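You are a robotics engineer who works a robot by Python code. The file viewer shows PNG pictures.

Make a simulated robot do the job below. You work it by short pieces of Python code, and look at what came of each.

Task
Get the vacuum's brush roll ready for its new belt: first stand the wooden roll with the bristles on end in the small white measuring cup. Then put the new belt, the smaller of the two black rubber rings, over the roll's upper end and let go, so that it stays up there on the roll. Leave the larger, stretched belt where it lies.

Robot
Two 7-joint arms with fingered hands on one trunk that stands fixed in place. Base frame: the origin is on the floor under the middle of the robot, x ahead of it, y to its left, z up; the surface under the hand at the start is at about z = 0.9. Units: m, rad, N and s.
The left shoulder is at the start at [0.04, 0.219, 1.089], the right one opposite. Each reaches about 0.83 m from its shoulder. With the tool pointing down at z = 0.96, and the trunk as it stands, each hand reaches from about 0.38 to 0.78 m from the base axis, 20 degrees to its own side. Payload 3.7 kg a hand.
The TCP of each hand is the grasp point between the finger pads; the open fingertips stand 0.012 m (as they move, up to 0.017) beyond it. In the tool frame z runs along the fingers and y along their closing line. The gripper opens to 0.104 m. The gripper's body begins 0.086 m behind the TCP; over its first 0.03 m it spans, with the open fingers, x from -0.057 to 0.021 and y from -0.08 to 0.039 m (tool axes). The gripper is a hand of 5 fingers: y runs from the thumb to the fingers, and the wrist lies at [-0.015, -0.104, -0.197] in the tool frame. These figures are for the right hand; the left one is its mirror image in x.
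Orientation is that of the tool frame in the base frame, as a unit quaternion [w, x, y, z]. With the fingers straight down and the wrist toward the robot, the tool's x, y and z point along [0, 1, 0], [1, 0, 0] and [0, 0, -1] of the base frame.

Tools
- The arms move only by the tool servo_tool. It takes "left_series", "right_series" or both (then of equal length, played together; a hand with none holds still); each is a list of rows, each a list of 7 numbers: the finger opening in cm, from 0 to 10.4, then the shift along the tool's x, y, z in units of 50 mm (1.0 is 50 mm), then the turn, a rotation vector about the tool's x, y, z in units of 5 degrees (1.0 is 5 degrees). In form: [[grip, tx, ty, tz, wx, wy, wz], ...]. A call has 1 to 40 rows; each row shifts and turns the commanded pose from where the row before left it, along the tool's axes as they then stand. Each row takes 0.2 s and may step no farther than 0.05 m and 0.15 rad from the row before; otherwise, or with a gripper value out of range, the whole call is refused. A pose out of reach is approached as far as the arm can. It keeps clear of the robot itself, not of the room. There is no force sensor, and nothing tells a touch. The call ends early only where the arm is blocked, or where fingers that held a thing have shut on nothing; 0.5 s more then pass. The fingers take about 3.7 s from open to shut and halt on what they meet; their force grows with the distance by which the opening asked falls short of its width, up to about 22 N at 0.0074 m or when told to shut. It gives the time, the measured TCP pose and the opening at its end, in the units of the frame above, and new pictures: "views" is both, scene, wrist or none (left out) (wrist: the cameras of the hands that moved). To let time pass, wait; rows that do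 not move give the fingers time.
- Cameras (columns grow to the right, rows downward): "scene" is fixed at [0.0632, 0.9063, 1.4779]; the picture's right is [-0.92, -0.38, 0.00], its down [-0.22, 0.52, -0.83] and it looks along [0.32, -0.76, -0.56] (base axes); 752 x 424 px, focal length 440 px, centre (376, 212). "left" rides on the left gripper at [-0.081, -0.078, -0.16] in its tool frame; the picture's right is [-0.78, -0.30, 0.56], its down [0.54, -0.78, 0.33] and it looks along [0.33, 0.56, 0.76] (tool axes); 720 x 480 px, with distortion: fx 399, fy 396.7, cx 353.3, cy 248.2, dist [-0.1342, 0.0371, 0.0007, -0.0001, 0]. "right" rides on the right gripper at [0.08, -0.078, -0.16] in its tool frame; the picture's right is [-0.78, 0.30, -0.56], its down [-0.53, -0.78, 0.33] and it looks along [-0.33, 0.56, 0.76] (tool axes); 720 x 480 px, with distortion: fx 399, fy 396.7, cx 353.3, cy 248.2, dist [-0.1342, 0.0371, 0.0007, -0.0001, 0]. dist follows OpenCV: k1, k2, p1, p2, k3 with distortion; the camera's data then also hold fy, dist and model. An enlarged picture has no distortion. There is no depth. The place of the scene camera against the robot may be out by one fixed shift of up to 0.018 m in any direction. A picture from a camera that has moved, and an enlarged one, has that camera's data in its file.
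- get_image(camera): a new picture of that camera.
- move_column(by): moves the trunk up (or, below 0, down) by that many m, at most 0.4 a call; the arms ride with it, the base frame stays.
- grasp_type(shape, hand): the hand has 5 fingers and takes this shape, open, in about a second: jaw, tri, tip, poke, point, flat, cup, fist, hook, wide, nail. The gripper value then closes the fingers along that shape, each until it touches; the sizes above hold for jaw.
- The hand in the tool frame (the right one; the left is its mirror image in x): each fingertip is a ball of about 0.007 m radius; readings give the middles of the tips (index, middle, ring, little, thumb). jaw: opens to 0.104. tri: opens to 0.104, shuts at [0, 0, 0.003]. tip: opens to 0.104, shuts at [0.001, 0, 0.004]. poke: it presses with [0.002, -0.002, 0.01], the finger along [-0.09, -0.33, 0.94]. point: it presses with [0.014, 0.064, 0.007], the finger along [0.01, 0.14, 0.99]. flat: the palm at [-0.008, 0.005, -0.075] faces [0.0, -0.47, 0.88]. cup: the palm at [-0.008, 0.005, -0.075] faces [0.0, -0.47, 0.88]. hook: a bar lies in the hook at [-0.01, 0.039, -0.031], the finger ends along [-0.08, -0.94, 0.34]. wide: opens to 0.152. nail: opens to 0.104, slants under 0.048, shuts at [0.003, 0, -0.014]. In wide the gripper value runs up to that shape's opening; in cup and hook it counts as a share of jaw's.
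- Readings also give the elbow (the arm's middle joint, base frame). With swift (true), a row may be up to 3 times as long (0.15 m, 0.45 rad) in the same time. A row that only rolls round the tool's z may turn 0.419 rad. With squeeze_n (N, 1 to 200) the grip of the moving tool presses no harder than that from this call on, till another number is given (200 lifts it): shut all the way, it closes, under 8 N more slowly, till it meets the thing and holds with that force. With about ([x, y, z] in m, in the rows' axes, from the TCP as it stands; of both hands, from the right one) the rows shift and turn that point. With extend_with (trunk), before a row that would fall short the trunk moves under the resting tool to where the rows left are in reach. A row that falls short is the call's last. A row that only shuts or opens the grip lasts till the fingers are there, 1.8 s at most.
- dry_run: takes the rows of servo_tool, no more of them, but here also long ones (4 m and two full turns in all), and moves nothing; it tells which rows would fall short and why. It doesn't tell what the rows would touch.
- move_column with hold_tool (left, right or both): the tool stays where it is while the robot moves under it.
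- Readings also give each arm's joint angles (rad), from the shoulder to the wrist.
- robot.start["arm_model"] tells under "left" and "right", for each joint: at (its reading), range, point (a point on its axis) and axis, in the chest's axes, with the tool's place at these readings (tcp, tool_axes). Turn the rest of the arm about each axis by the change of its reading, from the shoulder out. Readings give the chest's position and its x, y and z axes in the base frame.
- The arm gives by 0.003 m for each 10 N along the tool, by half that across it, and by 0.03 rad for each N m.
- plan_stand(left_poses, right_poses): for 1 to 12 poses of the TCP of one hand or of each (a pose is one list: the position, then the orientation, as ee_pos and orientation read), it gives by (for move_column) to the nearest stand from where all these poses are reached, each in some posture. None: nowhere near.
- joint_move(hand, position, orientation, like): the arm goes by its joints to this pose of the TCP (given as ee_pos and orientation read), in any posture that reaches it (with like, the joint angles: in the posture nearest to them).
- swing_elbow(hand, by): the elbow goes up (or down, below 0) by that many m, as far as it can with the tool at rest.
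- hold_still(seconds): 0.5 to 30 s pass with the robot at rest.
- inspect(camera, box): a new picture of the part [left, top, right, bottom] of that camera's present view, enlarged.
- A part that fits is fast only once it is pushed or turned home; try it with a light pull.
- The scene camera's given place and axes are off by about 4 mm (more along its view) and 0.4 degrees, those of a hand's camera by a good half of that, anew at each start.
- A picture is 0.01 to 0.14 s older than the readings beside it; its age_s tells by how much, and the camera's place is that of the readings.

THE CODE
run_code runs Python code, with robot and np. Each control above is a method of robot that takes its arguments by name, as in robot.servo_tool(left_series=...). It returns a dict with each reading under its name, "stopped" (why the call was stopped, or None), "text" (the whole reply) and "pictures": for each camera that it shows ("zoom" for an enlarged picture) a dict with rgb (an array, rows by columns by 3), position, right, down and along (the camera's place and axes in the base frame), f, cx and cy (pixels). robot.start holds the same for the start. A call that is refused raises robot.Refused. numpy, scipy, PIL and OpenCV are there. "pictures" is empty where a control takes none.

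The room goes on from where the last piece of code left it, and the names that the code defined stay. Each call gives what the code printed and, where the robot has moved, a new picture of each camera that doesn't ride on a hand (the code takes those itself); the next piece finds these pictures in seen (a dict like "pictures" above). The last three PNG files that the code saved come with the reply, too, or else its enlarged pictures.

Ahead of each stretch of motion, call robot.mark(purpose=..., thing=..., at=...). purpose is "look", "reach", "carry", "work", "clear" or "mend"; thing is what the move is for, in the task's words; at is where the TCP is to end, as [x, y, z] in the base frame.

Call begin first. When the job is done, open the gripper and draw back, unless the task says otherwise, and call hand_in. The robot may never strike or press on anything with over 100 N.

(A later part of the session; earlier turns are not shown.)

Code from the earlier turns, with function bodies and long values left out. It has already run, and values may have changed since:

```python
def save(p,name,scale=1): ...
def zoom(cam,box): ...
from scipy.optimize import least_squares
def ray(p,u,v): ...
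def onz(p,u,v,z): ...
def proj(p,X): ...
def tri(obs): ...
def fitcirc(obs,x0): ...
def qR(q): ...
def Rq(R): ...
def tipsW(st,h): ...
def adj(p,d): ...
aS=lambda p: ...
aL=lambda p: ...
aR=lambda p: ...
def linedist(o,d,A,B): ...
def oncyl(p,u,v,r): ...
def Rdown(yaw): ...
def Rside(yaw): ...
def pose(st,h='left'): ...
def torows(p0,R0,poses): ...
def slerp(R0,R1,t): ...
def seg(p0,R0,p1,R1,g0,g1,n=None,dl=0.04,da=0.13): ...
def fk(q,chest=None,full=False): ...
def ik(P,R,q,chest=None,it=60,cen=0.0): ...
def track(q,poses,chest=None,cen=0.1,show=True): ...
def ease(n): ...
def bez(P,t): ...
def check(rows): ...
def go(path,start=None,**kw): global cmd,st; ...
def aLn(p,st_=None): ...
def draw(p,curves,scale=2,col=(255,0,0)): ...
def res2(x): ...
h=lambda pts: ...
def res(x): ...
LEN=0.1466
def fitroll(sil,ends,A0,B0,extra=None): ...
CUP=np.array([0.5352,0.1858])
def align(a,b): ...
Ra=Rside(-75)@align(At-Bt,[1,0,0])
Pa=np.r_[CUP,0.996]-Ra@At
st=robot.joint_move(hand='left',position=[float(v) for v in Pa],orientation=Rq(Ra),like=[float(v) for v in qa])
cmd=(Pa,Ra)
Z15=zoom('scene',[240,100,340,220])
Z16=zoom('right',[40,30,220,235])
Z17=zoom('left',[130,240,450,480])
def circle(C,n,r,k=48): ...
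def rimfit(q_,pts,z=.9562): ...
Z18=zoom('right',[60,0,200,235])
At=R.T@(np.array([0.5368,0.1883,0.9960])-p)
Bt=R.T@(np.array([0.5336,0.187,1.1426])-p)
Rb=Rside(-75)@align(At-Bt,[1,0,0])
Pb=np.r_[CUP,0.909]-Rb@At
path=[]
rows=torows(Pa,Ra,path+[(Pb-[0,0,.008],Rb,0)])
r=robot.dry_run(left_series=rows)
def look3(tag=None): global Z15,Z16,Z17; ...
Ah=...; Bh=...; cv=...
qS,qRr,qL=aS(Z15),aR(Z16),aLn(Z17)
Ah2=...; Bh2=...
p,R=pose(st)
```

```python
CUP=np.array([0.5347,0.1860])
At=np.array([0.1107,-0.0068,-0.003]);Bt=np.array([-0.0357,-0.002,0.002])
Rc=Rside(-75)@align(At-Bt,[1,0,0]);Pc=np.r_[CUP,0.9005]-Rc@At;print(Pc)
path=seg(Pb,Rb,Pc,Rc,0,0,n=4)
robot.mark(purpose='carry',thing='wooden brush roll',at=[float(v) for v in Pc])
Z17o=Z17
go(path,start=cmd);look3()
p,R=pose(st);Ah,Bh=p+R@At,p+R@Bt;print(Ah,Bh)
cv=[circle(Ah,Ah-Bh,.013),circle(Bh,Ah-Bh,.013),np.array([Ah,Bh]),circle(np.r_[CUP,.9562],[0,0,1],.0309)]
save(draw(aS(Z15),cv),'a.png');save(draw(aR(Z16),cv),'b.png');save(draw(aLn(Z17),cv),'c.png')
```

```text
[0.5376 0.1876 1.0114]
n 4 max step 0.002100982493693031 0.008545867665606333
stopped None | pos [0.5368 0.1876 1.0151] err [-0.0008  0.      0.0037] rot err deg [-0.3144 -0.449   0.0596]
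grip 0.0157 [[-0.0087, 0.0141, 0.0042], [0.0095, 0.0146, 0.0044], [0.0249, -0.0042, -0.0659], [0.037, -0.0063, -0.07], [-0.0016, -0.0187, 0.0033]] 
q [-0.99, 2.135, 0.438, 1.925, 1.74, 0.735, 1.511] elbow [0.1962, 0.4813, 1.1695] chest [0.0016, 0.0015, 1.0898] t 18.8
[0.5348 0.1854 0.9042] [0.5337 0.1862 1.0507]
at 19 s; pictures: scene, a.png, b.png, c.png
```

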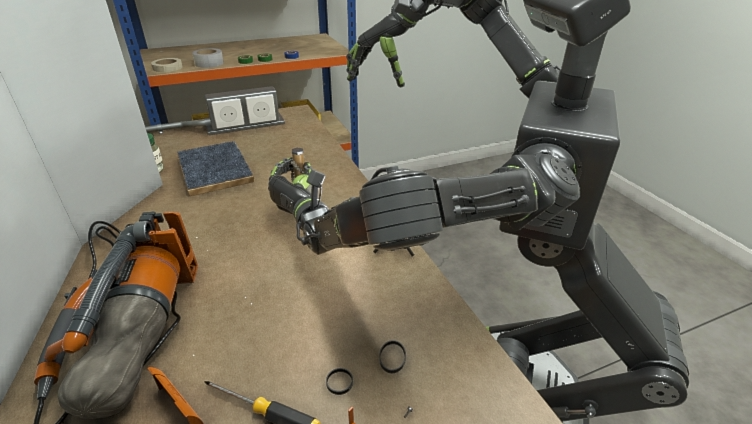

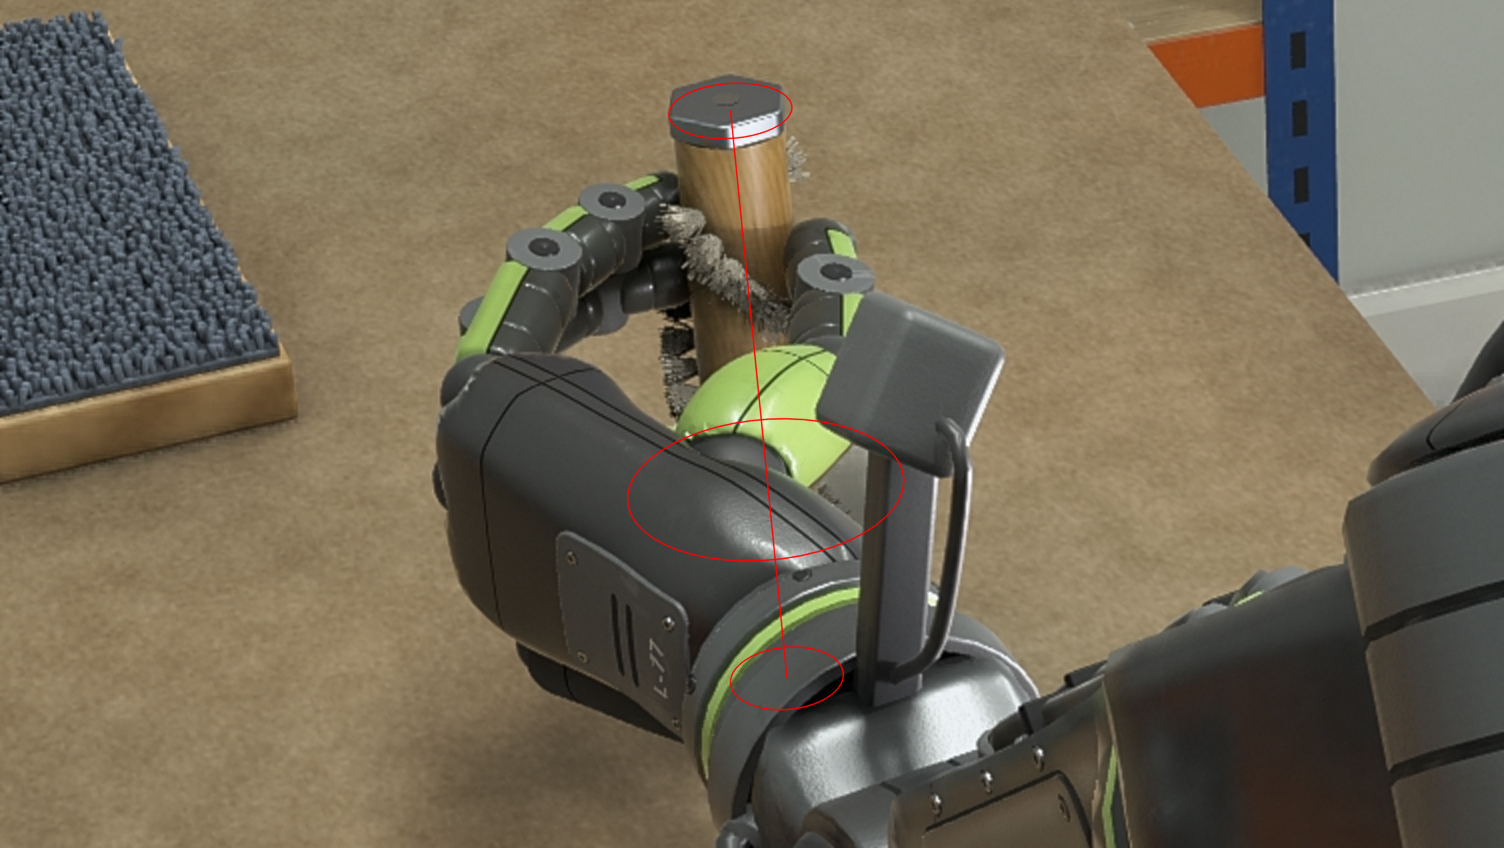

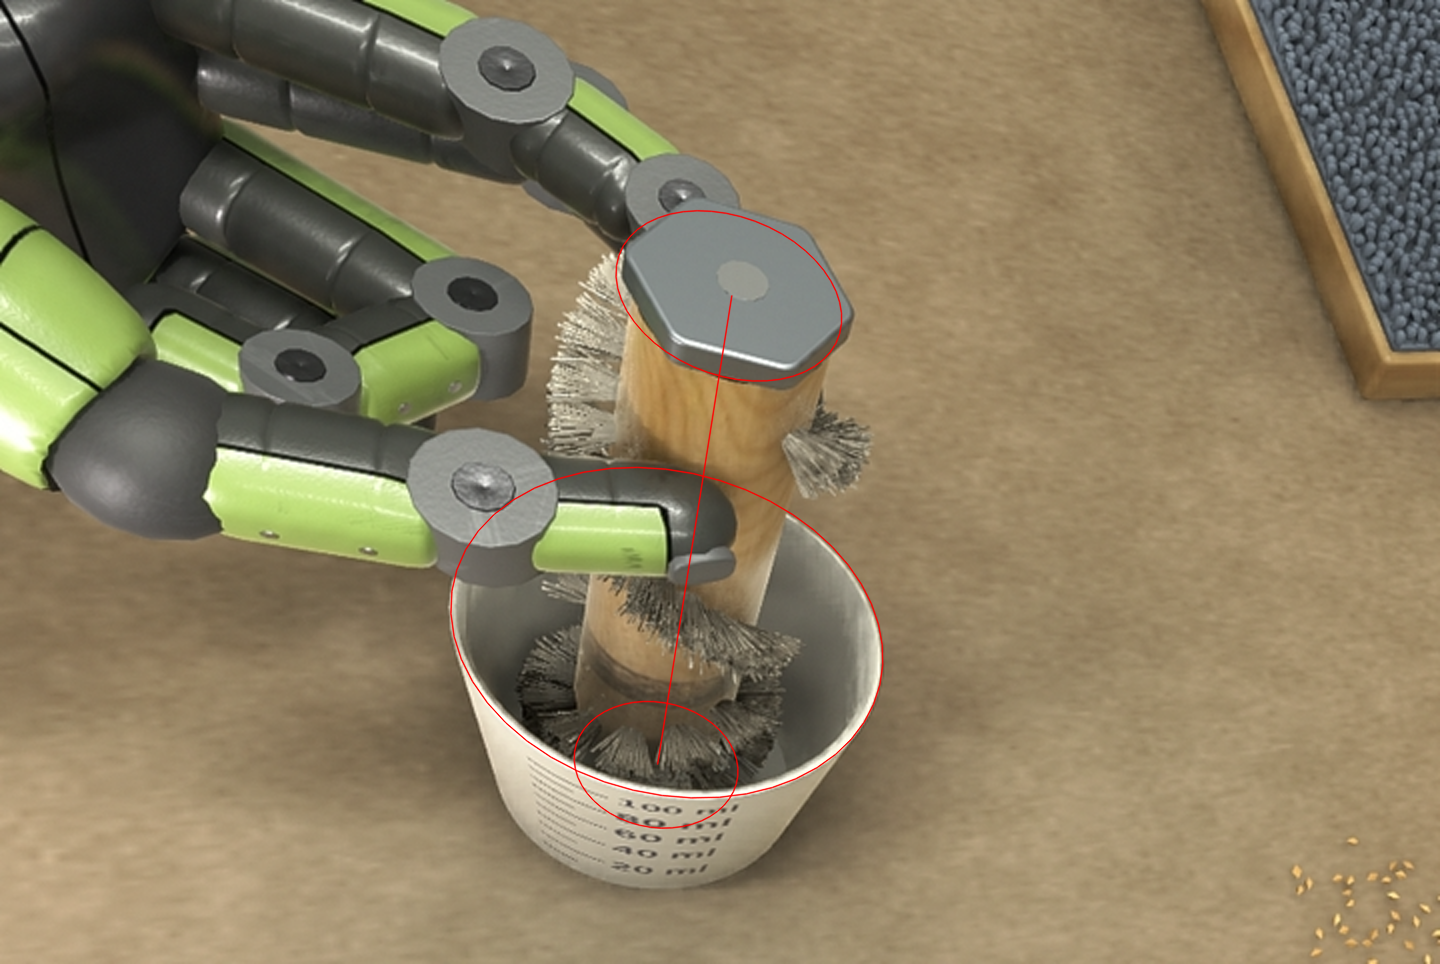

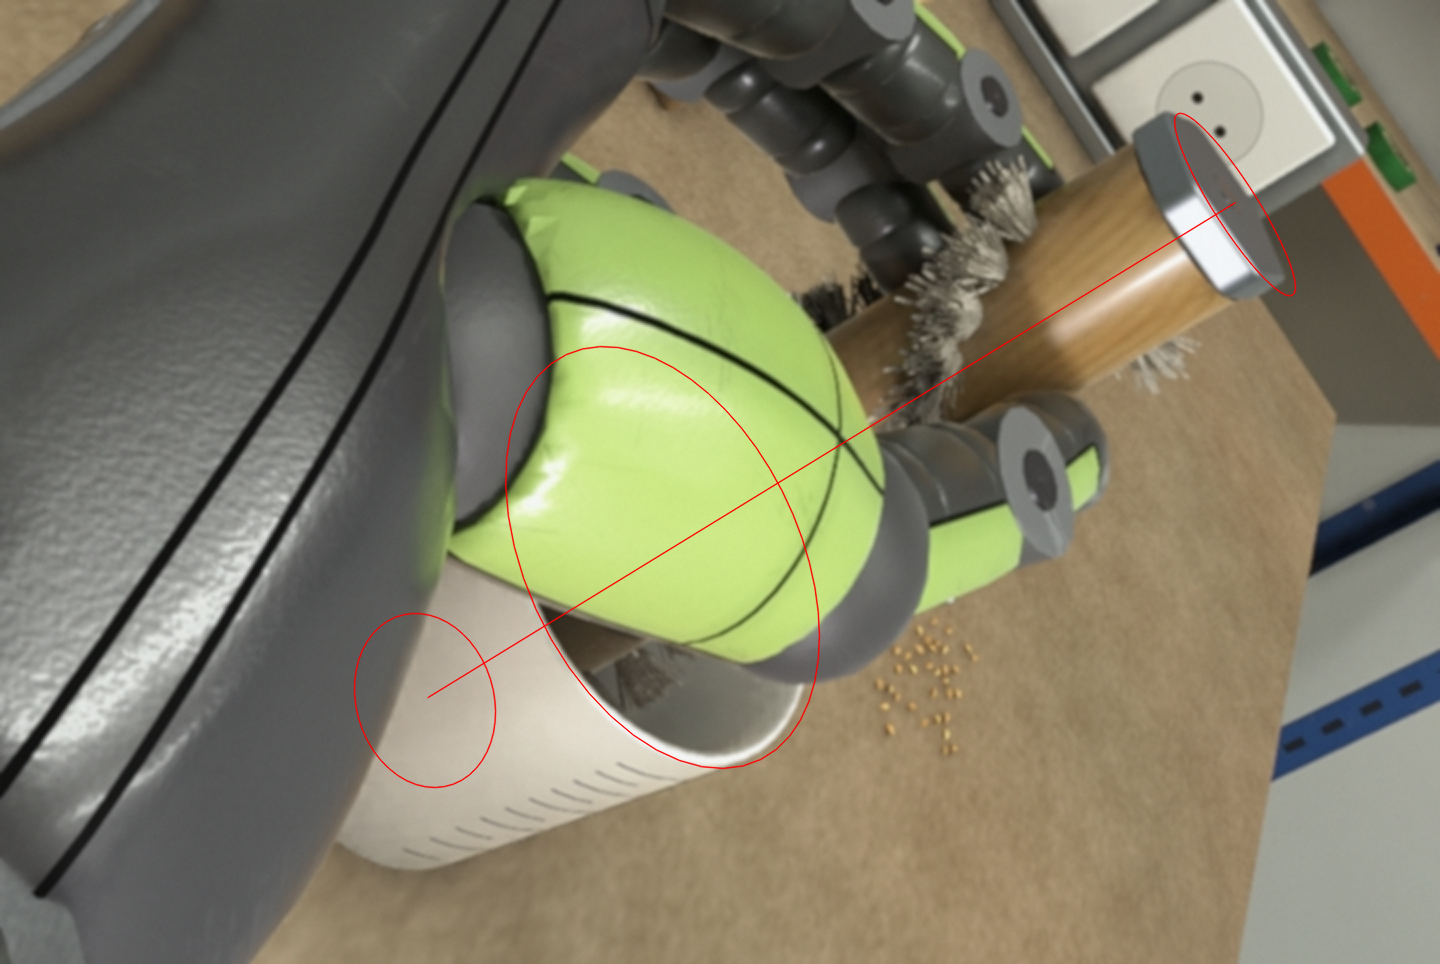

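```python
robot.mark(purpose='clear',thing='wooden brush roll',at=[float(v) for v in Pc+[0,0,.002]])
Pd=Pc+[0,0,.002]
go([(Pc+[0,0,.001],Rc,2.4),(Pd,Rc,3.2),(Pd,Rc,6.2)],start=cmd);look3()
cv=[circle(np.r_[CUP,1.05],[0,0,1],.013),np.array([np.r_[CUP,.903],np.r_[CUP,1.05]]),circle(np.r_[CUP,.9562],[0,0,1],.0309)]
save(draw(aS(Z15),cv),'a.png');save(draw(aR(Z16),cv),'b.png');save(draw(aLn(Z17),cv),'c.png')
```

```text
n 3 max step 0.0010000000000001121 1.9484627577416492e-17
stopped None | pos [0.5369 0.1866 1.0131] err [-0.0007 -0.001  -0.0003] rot err deg [-0.0809 -0.0139 -0.0053]
grip 0.0622 [[-0.0091, 0.0376, 0.004], [0.0086, 0.0376, 0.0046], [0.025, -0.0069, -0.0566], [0.037, -0.0072, -0.0628], [-0.0001, -0.0394, 0.0023]] 
q [-0.988, 2.136, 0.436, 1.927, 1.742, 0.728, 1.511] elbow [0.1974, 0.4809, 1.1722] chest [0.0021, 0.0017, 1.0897] t 20.4
at 20 s; pictures: scene, a.png, b.png, c.png
```

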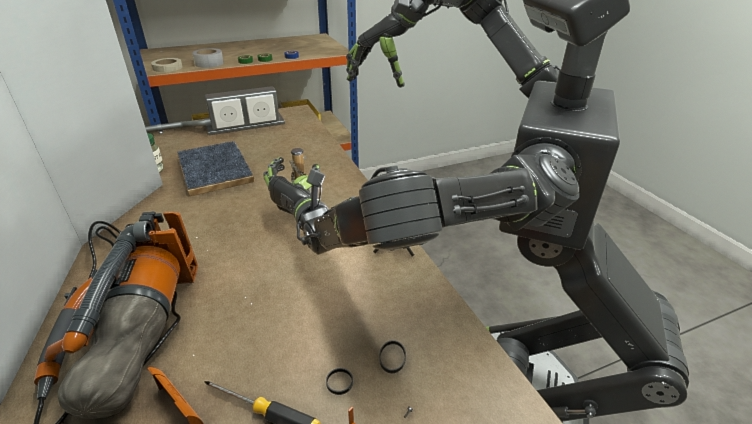

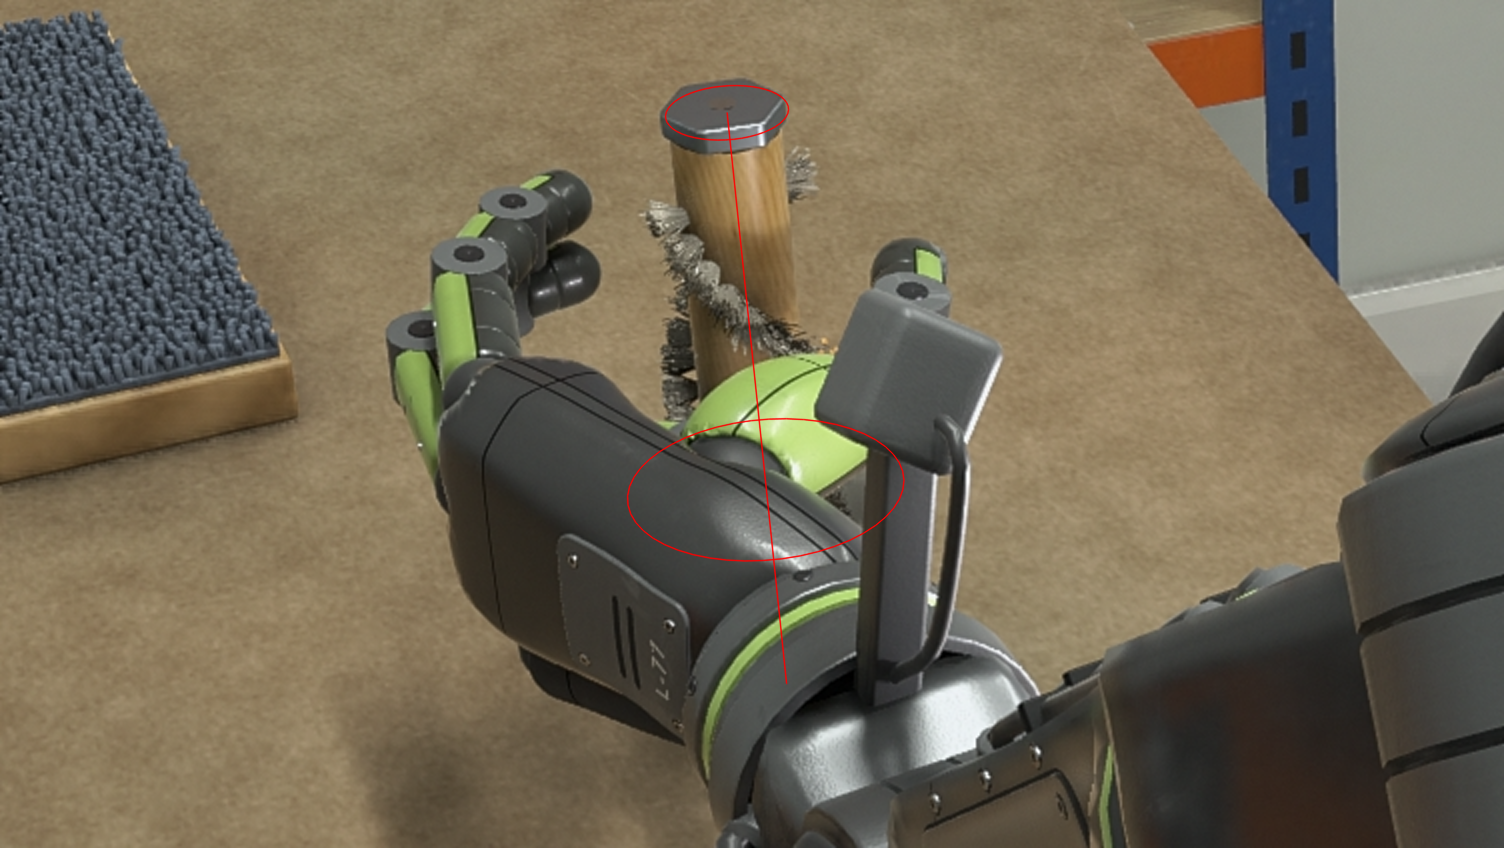

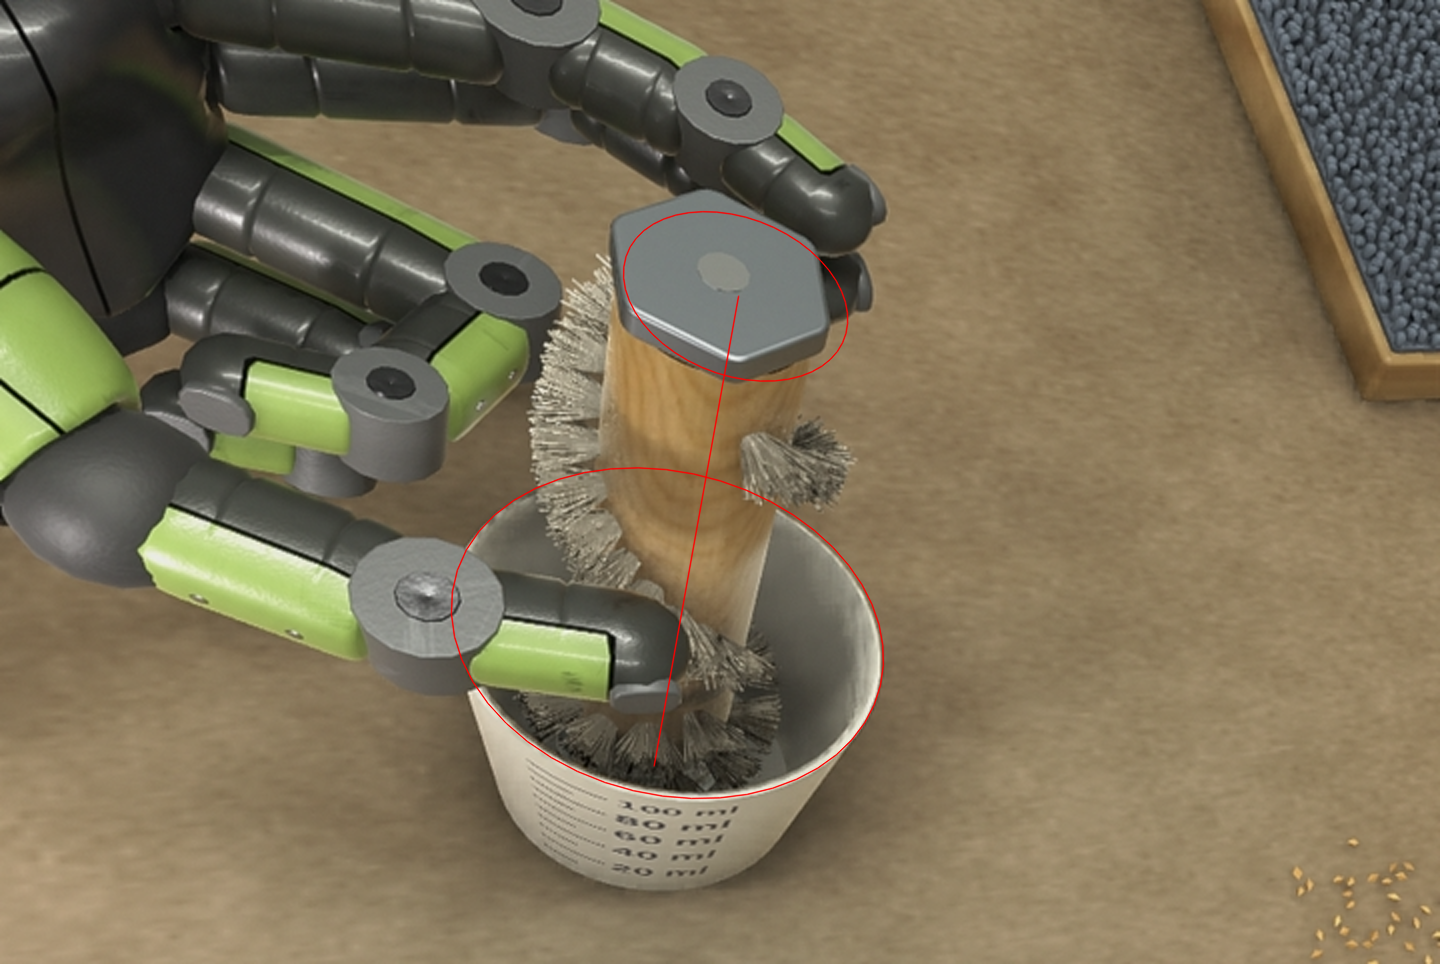

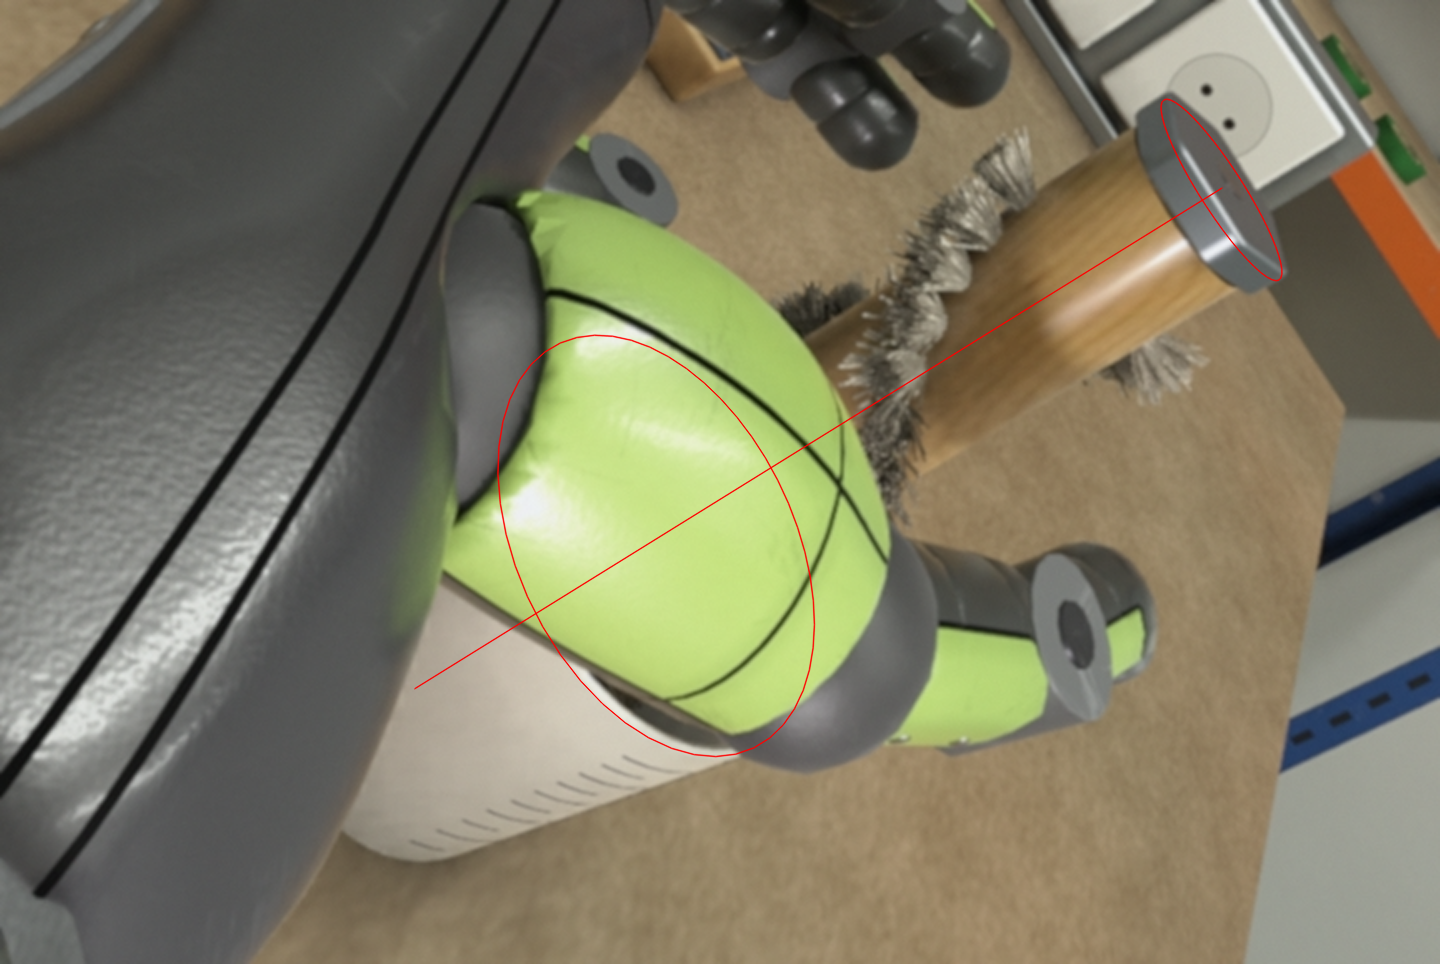

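```python
TOP=tri([(aS(Z15),723/2,106/2),(aR(Z16),723/2,272/2),(aLn(Z17),1228/2,184/2)]);print(TOP)
Z20=zoom('scene',[260,325,440,424]);Z21=zoom('scene',[315,362,365,400])
save(Z20,'a.png',2);save(Z21,'b.png',2)
S2=aS(robot.get_image(camera='scene')['pictures']['scene'])
for nm,u,v in [('sd tip',206,382),('sd handle',262,406),('sd end',318,423),('orange',351,410),('screw',409,411),('old',392,356),('new',339.5,379.5),('edge1',490,335),('edge2',562,423)]: print(nm,onz(S2,u,v,.91))
qn=np.array(st['left_joint angles']);CH=np.array(st['chest position'])
Pw=Pd-Rc[:,2]*0.085+[0,0,.04]
qw=track(qn,seg(Pd,Rc,Pw,Rc,6,6),cen=0.02)
for yaw in (0,20,40):
    Pr=np.array([.254,.567,.97]);qr,e=ik(Pr,Rdown(yaw),np.array([0.4,2.3,-0.7,2.1,1.5,-1.1,1.4]),cen=0.05);print(yaw,qr,e,fk(qr,full=True)[2][3])
    if yaw==20:
        for t in np.linspace(0,1,9):
            p,R,pts,_=fk(qw+(qr-qw)*t,full=True);print(p,'wrist',pts[5],'elbow',pts[3])
    q2=track(qr,seg(Pr,Rdown(yaw),Pr-[0,0,.06],Rdown(yaw),0,0))
    q2=track(q2,seg(Pr,Rdown(yaw),np.r_[CUP,1.09],Rdown(-35),0,0))
```

```text
(array([0.5341, 0.1879, 1.0521]), [0.0003, 0.0009, 0.0011])
sd tip [0.4317 0.6427 0.91  ]
sd handle [0.3355 0.6434 0.91  ]
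sd end [0.2527 0.6357 0.91  ]
orange [0.2199 0.6021 0.91  ]
screw [0.1462 0.5733 0.91  ]
old [0.1991 0.4977 0.91  ]
new [0.2554 0.5654 0.91  ]
edge1 [0.0672 0.3992 0.91  ]
edge2 [-0.0484  0.5116  0.91  ]
[-0.62  1.93  0.17  1.88  1.29  0.63  1.94] 0.0 elbow [0.1242 0.5149 1.1724] wrist [0.3646 0.4327 1.0254]
0 [ 1.3807  2.2009 -1.2526  1.9068  1.9149 -1.0667 -0.3035] 1.4445403206781706e-06 [-0.1254  0.4864  1.1297]
[ 1.46  2.2  -1.48  1.94  1.83 -0.93 -0.33] 0.0 elbow [-0.128   0.4868  1.1115] wrist [0.1496 0.582  1.1072]
[ 1.71  0.78 -1.12  1.56  1.55 -1.49  0.19] 0.0 elbow [0.2764 0.4295 1.1327] wrist [0.4578 0.2582 1.2872]
20 [ 1.2255  2.2681 -1.1876  2.046   1.6929 -0.9357  0.2107] 3.6353772988675366e-06 [-0.1339  0.474   1.1623]
[0.5156 0.2696 1.0505] wrist [0.3646 0.4327 1.0254] elbow [0.1242 0.5149 1.1724]
[0.5264 0.2949 1.0445] wrist [0.3582 0.4413 1.0622] elbow [0.1073 0.5111 1.1977]
[0.5265 0.3369 1.041 ] wrist [0.3443 0.4535 1.0976] elbow [0.0824 0.507  1.219 ]
[0.5124 0.3907 1.0402] wrist [0.3228 0.4685 1.1297] elbow [0.0506 0.5025 1.234 ]
[0.4818 0.449  1.0395] wrist [0.2944 0.4853 1.1562] elbow [0.0136 0.4978 1.2407]
[0.4351 0.503  1.0351] wrist [0.2603 0.5027 1.1747] elbow [-0.0262  0.4926  1.2373]
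[0.3765 0.5441 1.0229] wrist [0.2229 0.5193 1.1835] elbow [-0.0661  0.487   1.2231]
[0.3135 0.5664 1.0008] wrist [0.1851 0.534  1.181 ] elbow [-0.103   0.4808  1.1979]
[0.254 0.567 0.97 ] wrist [0.1508 0.5454 1.1672] elbow [-0.1339  0.474   1.1623]
[ 1.28  2.25 -1.41  2.08  1.54 -0.79  0.26] 0.0 elbow [-0.1323  0.4788  1.1471] wrist [0.1508 0.5454 1.1072]
[ 1.71  0.78 -1.12  1.56  1.55 -1.49  0.19] 0.0 elbow [0.2765 0.4294 1.1325] wrist [0.4578 0.2582 1.2872]
40 [ 1.0627  2.291  -1.097   2.15    1.447  -0.9539  0.7827] 1.9161829143778072e-06 [-0.1248  0.469   1.1944]
[ 1.11  2.24 -1.31  2.18  1.23 -0.85  0.91] 0.0 elbow [-0.1188  0.4792  1.1774] wrist [0.1644 0.5114 1.1072]
[ 1.71  0.78 -1.12  1.56  1.55 -1.49  0.19] 0.0 elbow [0.2765 0.4294 1.1324] wrist [0.4578 0.2582 1.2872]
at 20 s; pictures: a.png, b.png
```

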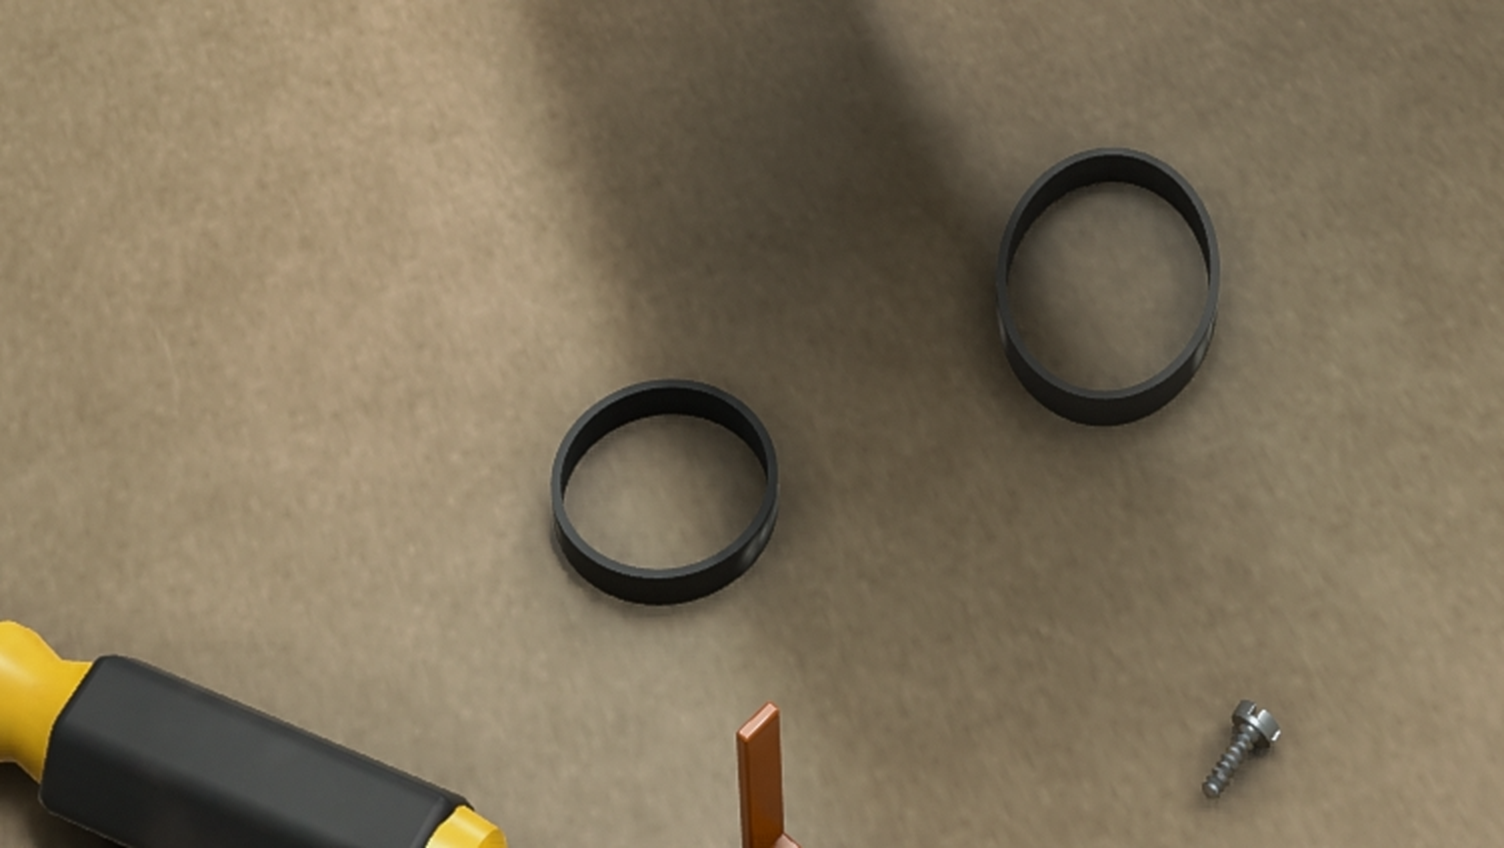

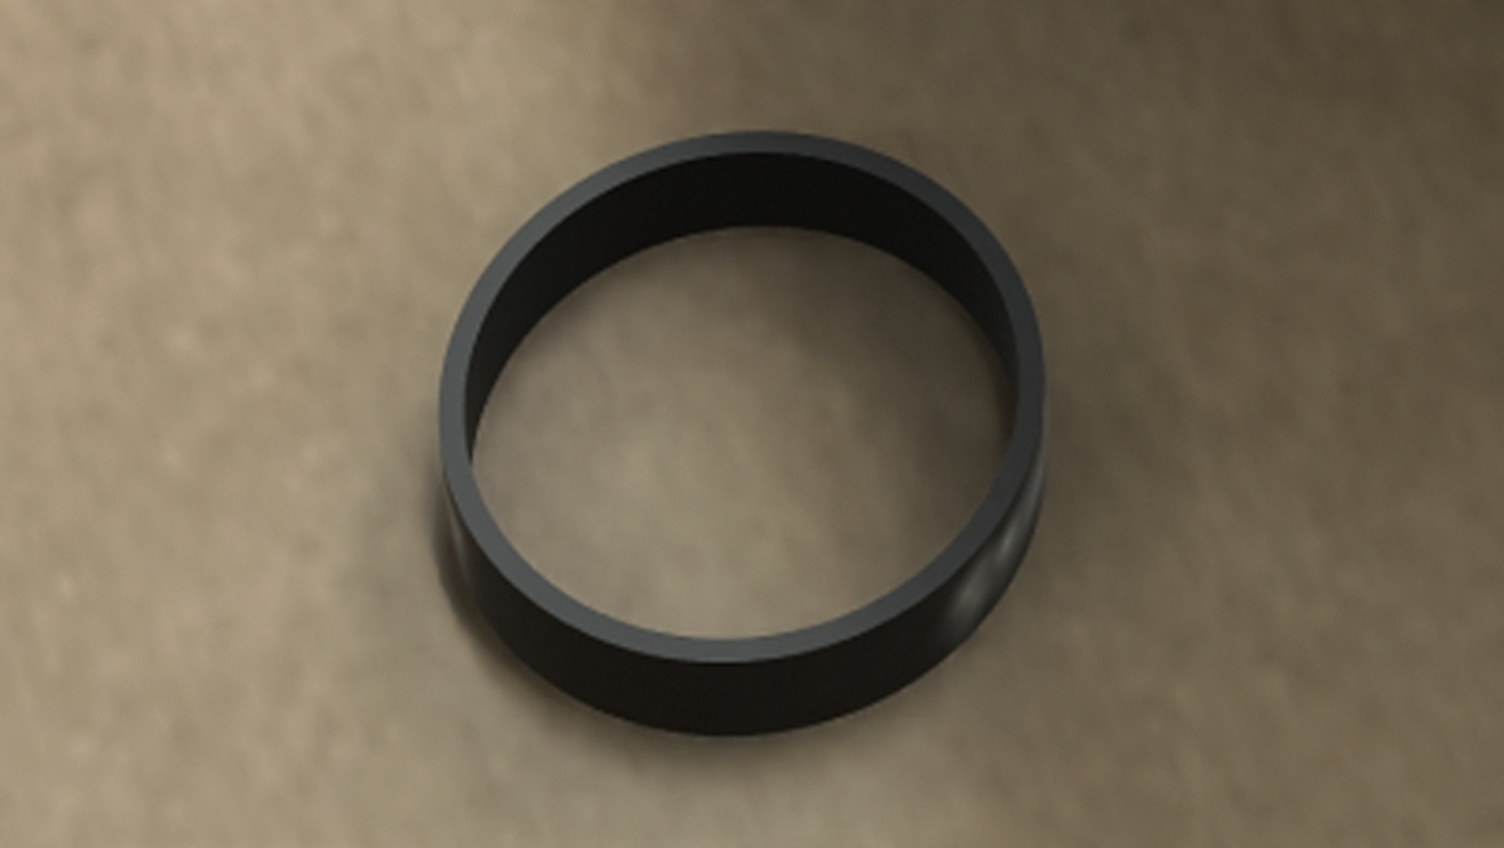

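```python
Rr_=Rdown(10);Pr=np.array([.2554,.5654,.975])
path=[(bez([Pd,Pd-Rc[:,2]*0.05+[0,0,.008],Pw],t),Rc,6.2) for t in ease(6)]
r=robot.dry_run(left_series=torows(Pd,Rc,path));print(r['text'][:120])
assert 'every row' in r['text']
robot.mark(purpose='clear',thing='wooden brush roll',at=[float(v) for v in Pw])
go(path,start=cmd)
qw=np.array(st['left_joint angles'])
qr,e=ik(Pr,Rr_,np.array([0.7,2.25,-0.6,2.0,1.9,-1.2,0.1]),cen=0.0);print(qr,e)
ok=st['stopped'] is None and e<1e-3
for t in np.linspace(0,1,9):
    p,R,pts,_=fk(qw+(qr-qw)*t,full=True);print(p,'wrist',pts[5],'elbow',pts[3])
    ok=ok and p[2]>0.97 and np.linalg.norm(p[:2]-CUP)>0.078 and p[0]<0.55
if ok:
    robot.mark(purpose='reach',thing='new belt (smaller black rubber ring)',at=[.2554,.5654,.913])
    st=robot.joint_move(hand='left',position=[float(v) for v in Pr],orientation=Rq(Rr_),like=[float(v) for v in qr]);print(st['text'][:420]);cmd=(Pr,Rr_)
    L3=robot.get_image(camera='left')['pictures']['left'];save(L3,'a.png',1.5)
```

```text
every row is in reach
left fingertips at the last pose, as now bent (base frame): [[0.553, 0.276, 1.061], [0.553, 0.275,
n 6 max step 0.019082616384420943 0.0
stopped None | pos [0.5152 0.2695 1.052 ] err [-0.0004 -0.0001  0.0015] rot err deg [-0.1471  0.0352  0.0571]
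grip 0.0622 [[-0.0091, 0.0376, 0.004], [0.0086, 0.0376, 0.0046], [0.0246, -0.0079, -0.0549], [0.0371, -0.0085, -0.0618], [-0.0001, -0.0394, 0.0023]] 
q [-0.606, 1.929, 0.169, 1.89, 1.297, 0.618, 1.937] elbow [0.1175, 0.5146, 1.1727] chest [0.0017, 0.002, 1.09] t 22.8
[ 1.1074  2.287  -1.1519  1.9797  1.9315 -0.8627 -0.1042] 4.304610412805479e-08
[0.5157 0.267  1.0551] wrist [0.3645 0.4299 1.0302] elbow [0.1232 0.5147 1.1741]
[0.529  0.2962 1.0463] wrist [0.3589 0.4404 1.0638] elbow [0.1079 0.5106 1.1987]
[0.5305 0.3409 1.0402] wrist [0.3463 0.4545 1.0968] elbow [0.085  0.5061 1.2201]
[0.5167 0.3962 1.0371] wrist [0.3265 0.4715 1.1275] elbow [0.0555 0.5013 1.2362]
[0.4856 0.4545 1.0349] wrist [0.2996 0.4905 1.1538] elbow [0.0207 0.4961 1.245 ]
[0.4381 0.5072 1.0302] wrist [0.2663 0.5103 1.1734] elbow [-0.0176  0.4904  1.245 ]
[0.3789 0.5463 1.0194] wrist [0.2285 0.5297 1.1841] elbow [-0.0569  0.4843  1.2353]
[0.3153 0.5663 1.0007] wrist [0.1886 0.5473 1.184 ] elbow [-0.0948  0.4775  1.2153]
[0.2554 0.5654 0.975 ] wrist [0.15   0.562  1.1722] elbow [-0.1284  0.4701  1.1853]
t: 27.3
left_ee_pos: [0.256, 0.5645, 0.975]
left_orientation: [0.0, 0.641, 0.768, 0.001]
left_gripper_width: 0.0623
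left_shape: tri
left_fingertips: [[-0.0091, 0.0376, 0.004], [0.0086, 0.0376, 0.0046], [0.0246, -0.0079, -0.0549], [0.0371, -0.0085, -0.0618], [-0.0001, -0.0394, 0.0023]]
left_joint angles: [1.103, 2.285, -1.134, 1.986, 1.92, -0.867, -0.08]
left_elbow: [-0.1286, 0.4719, 1.1859]
right_ee_pos: [0.4251, 0.0
at 27 s; pictures: scene, a.png
```

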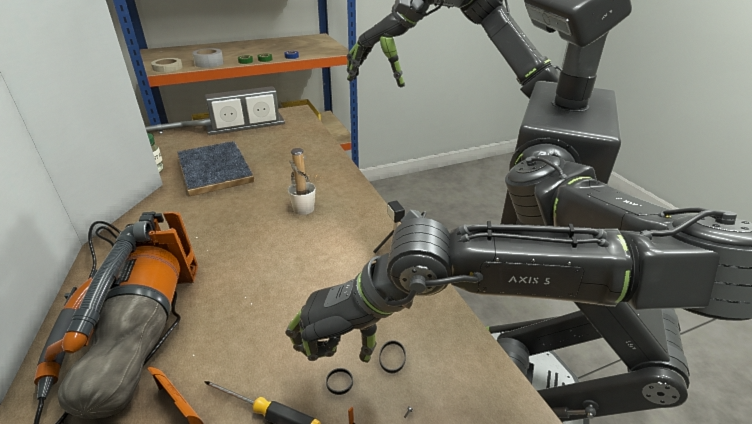

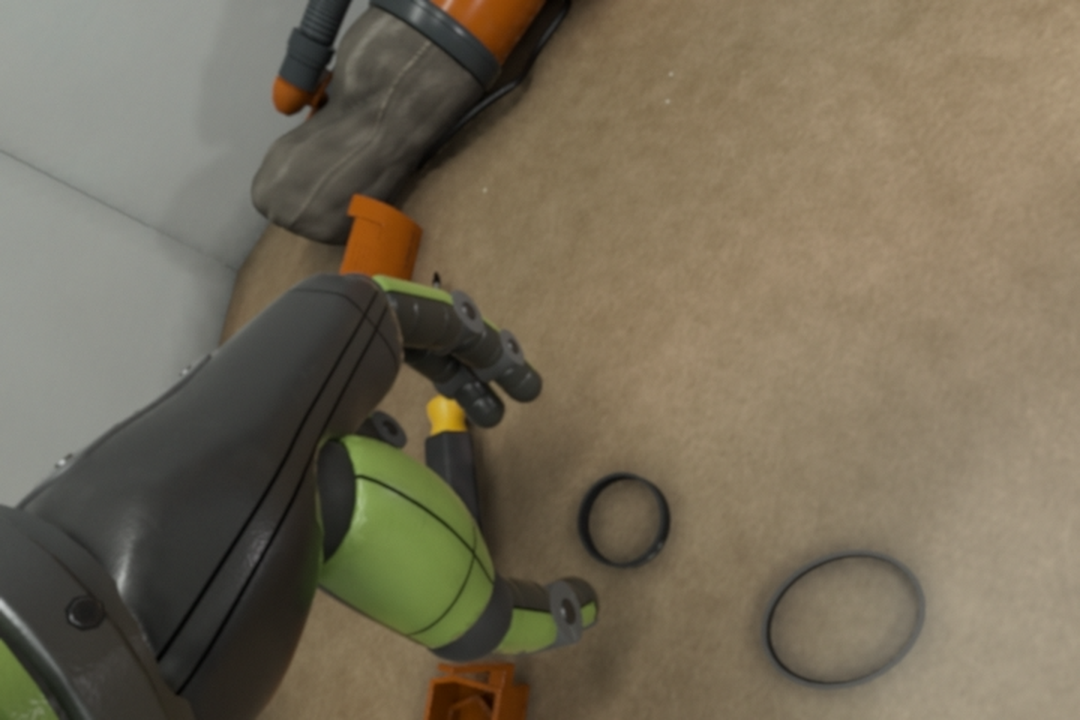

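```python
Z22=zoom('left',[370,305,465,390]);Z23=zoom('left',[270,420,370,480]);Z24=zoom('scene',[275,300,425,424])
save(Z22,'a.png',2);save(Z23,'b.png',2);save(draw(aS(Z24),[circle(t,Z24['along'],.007) for t in tipsW(st,'left')]),'c.png')
```

```text
at 27 s; pictures: a.png, b.png, c.png
```

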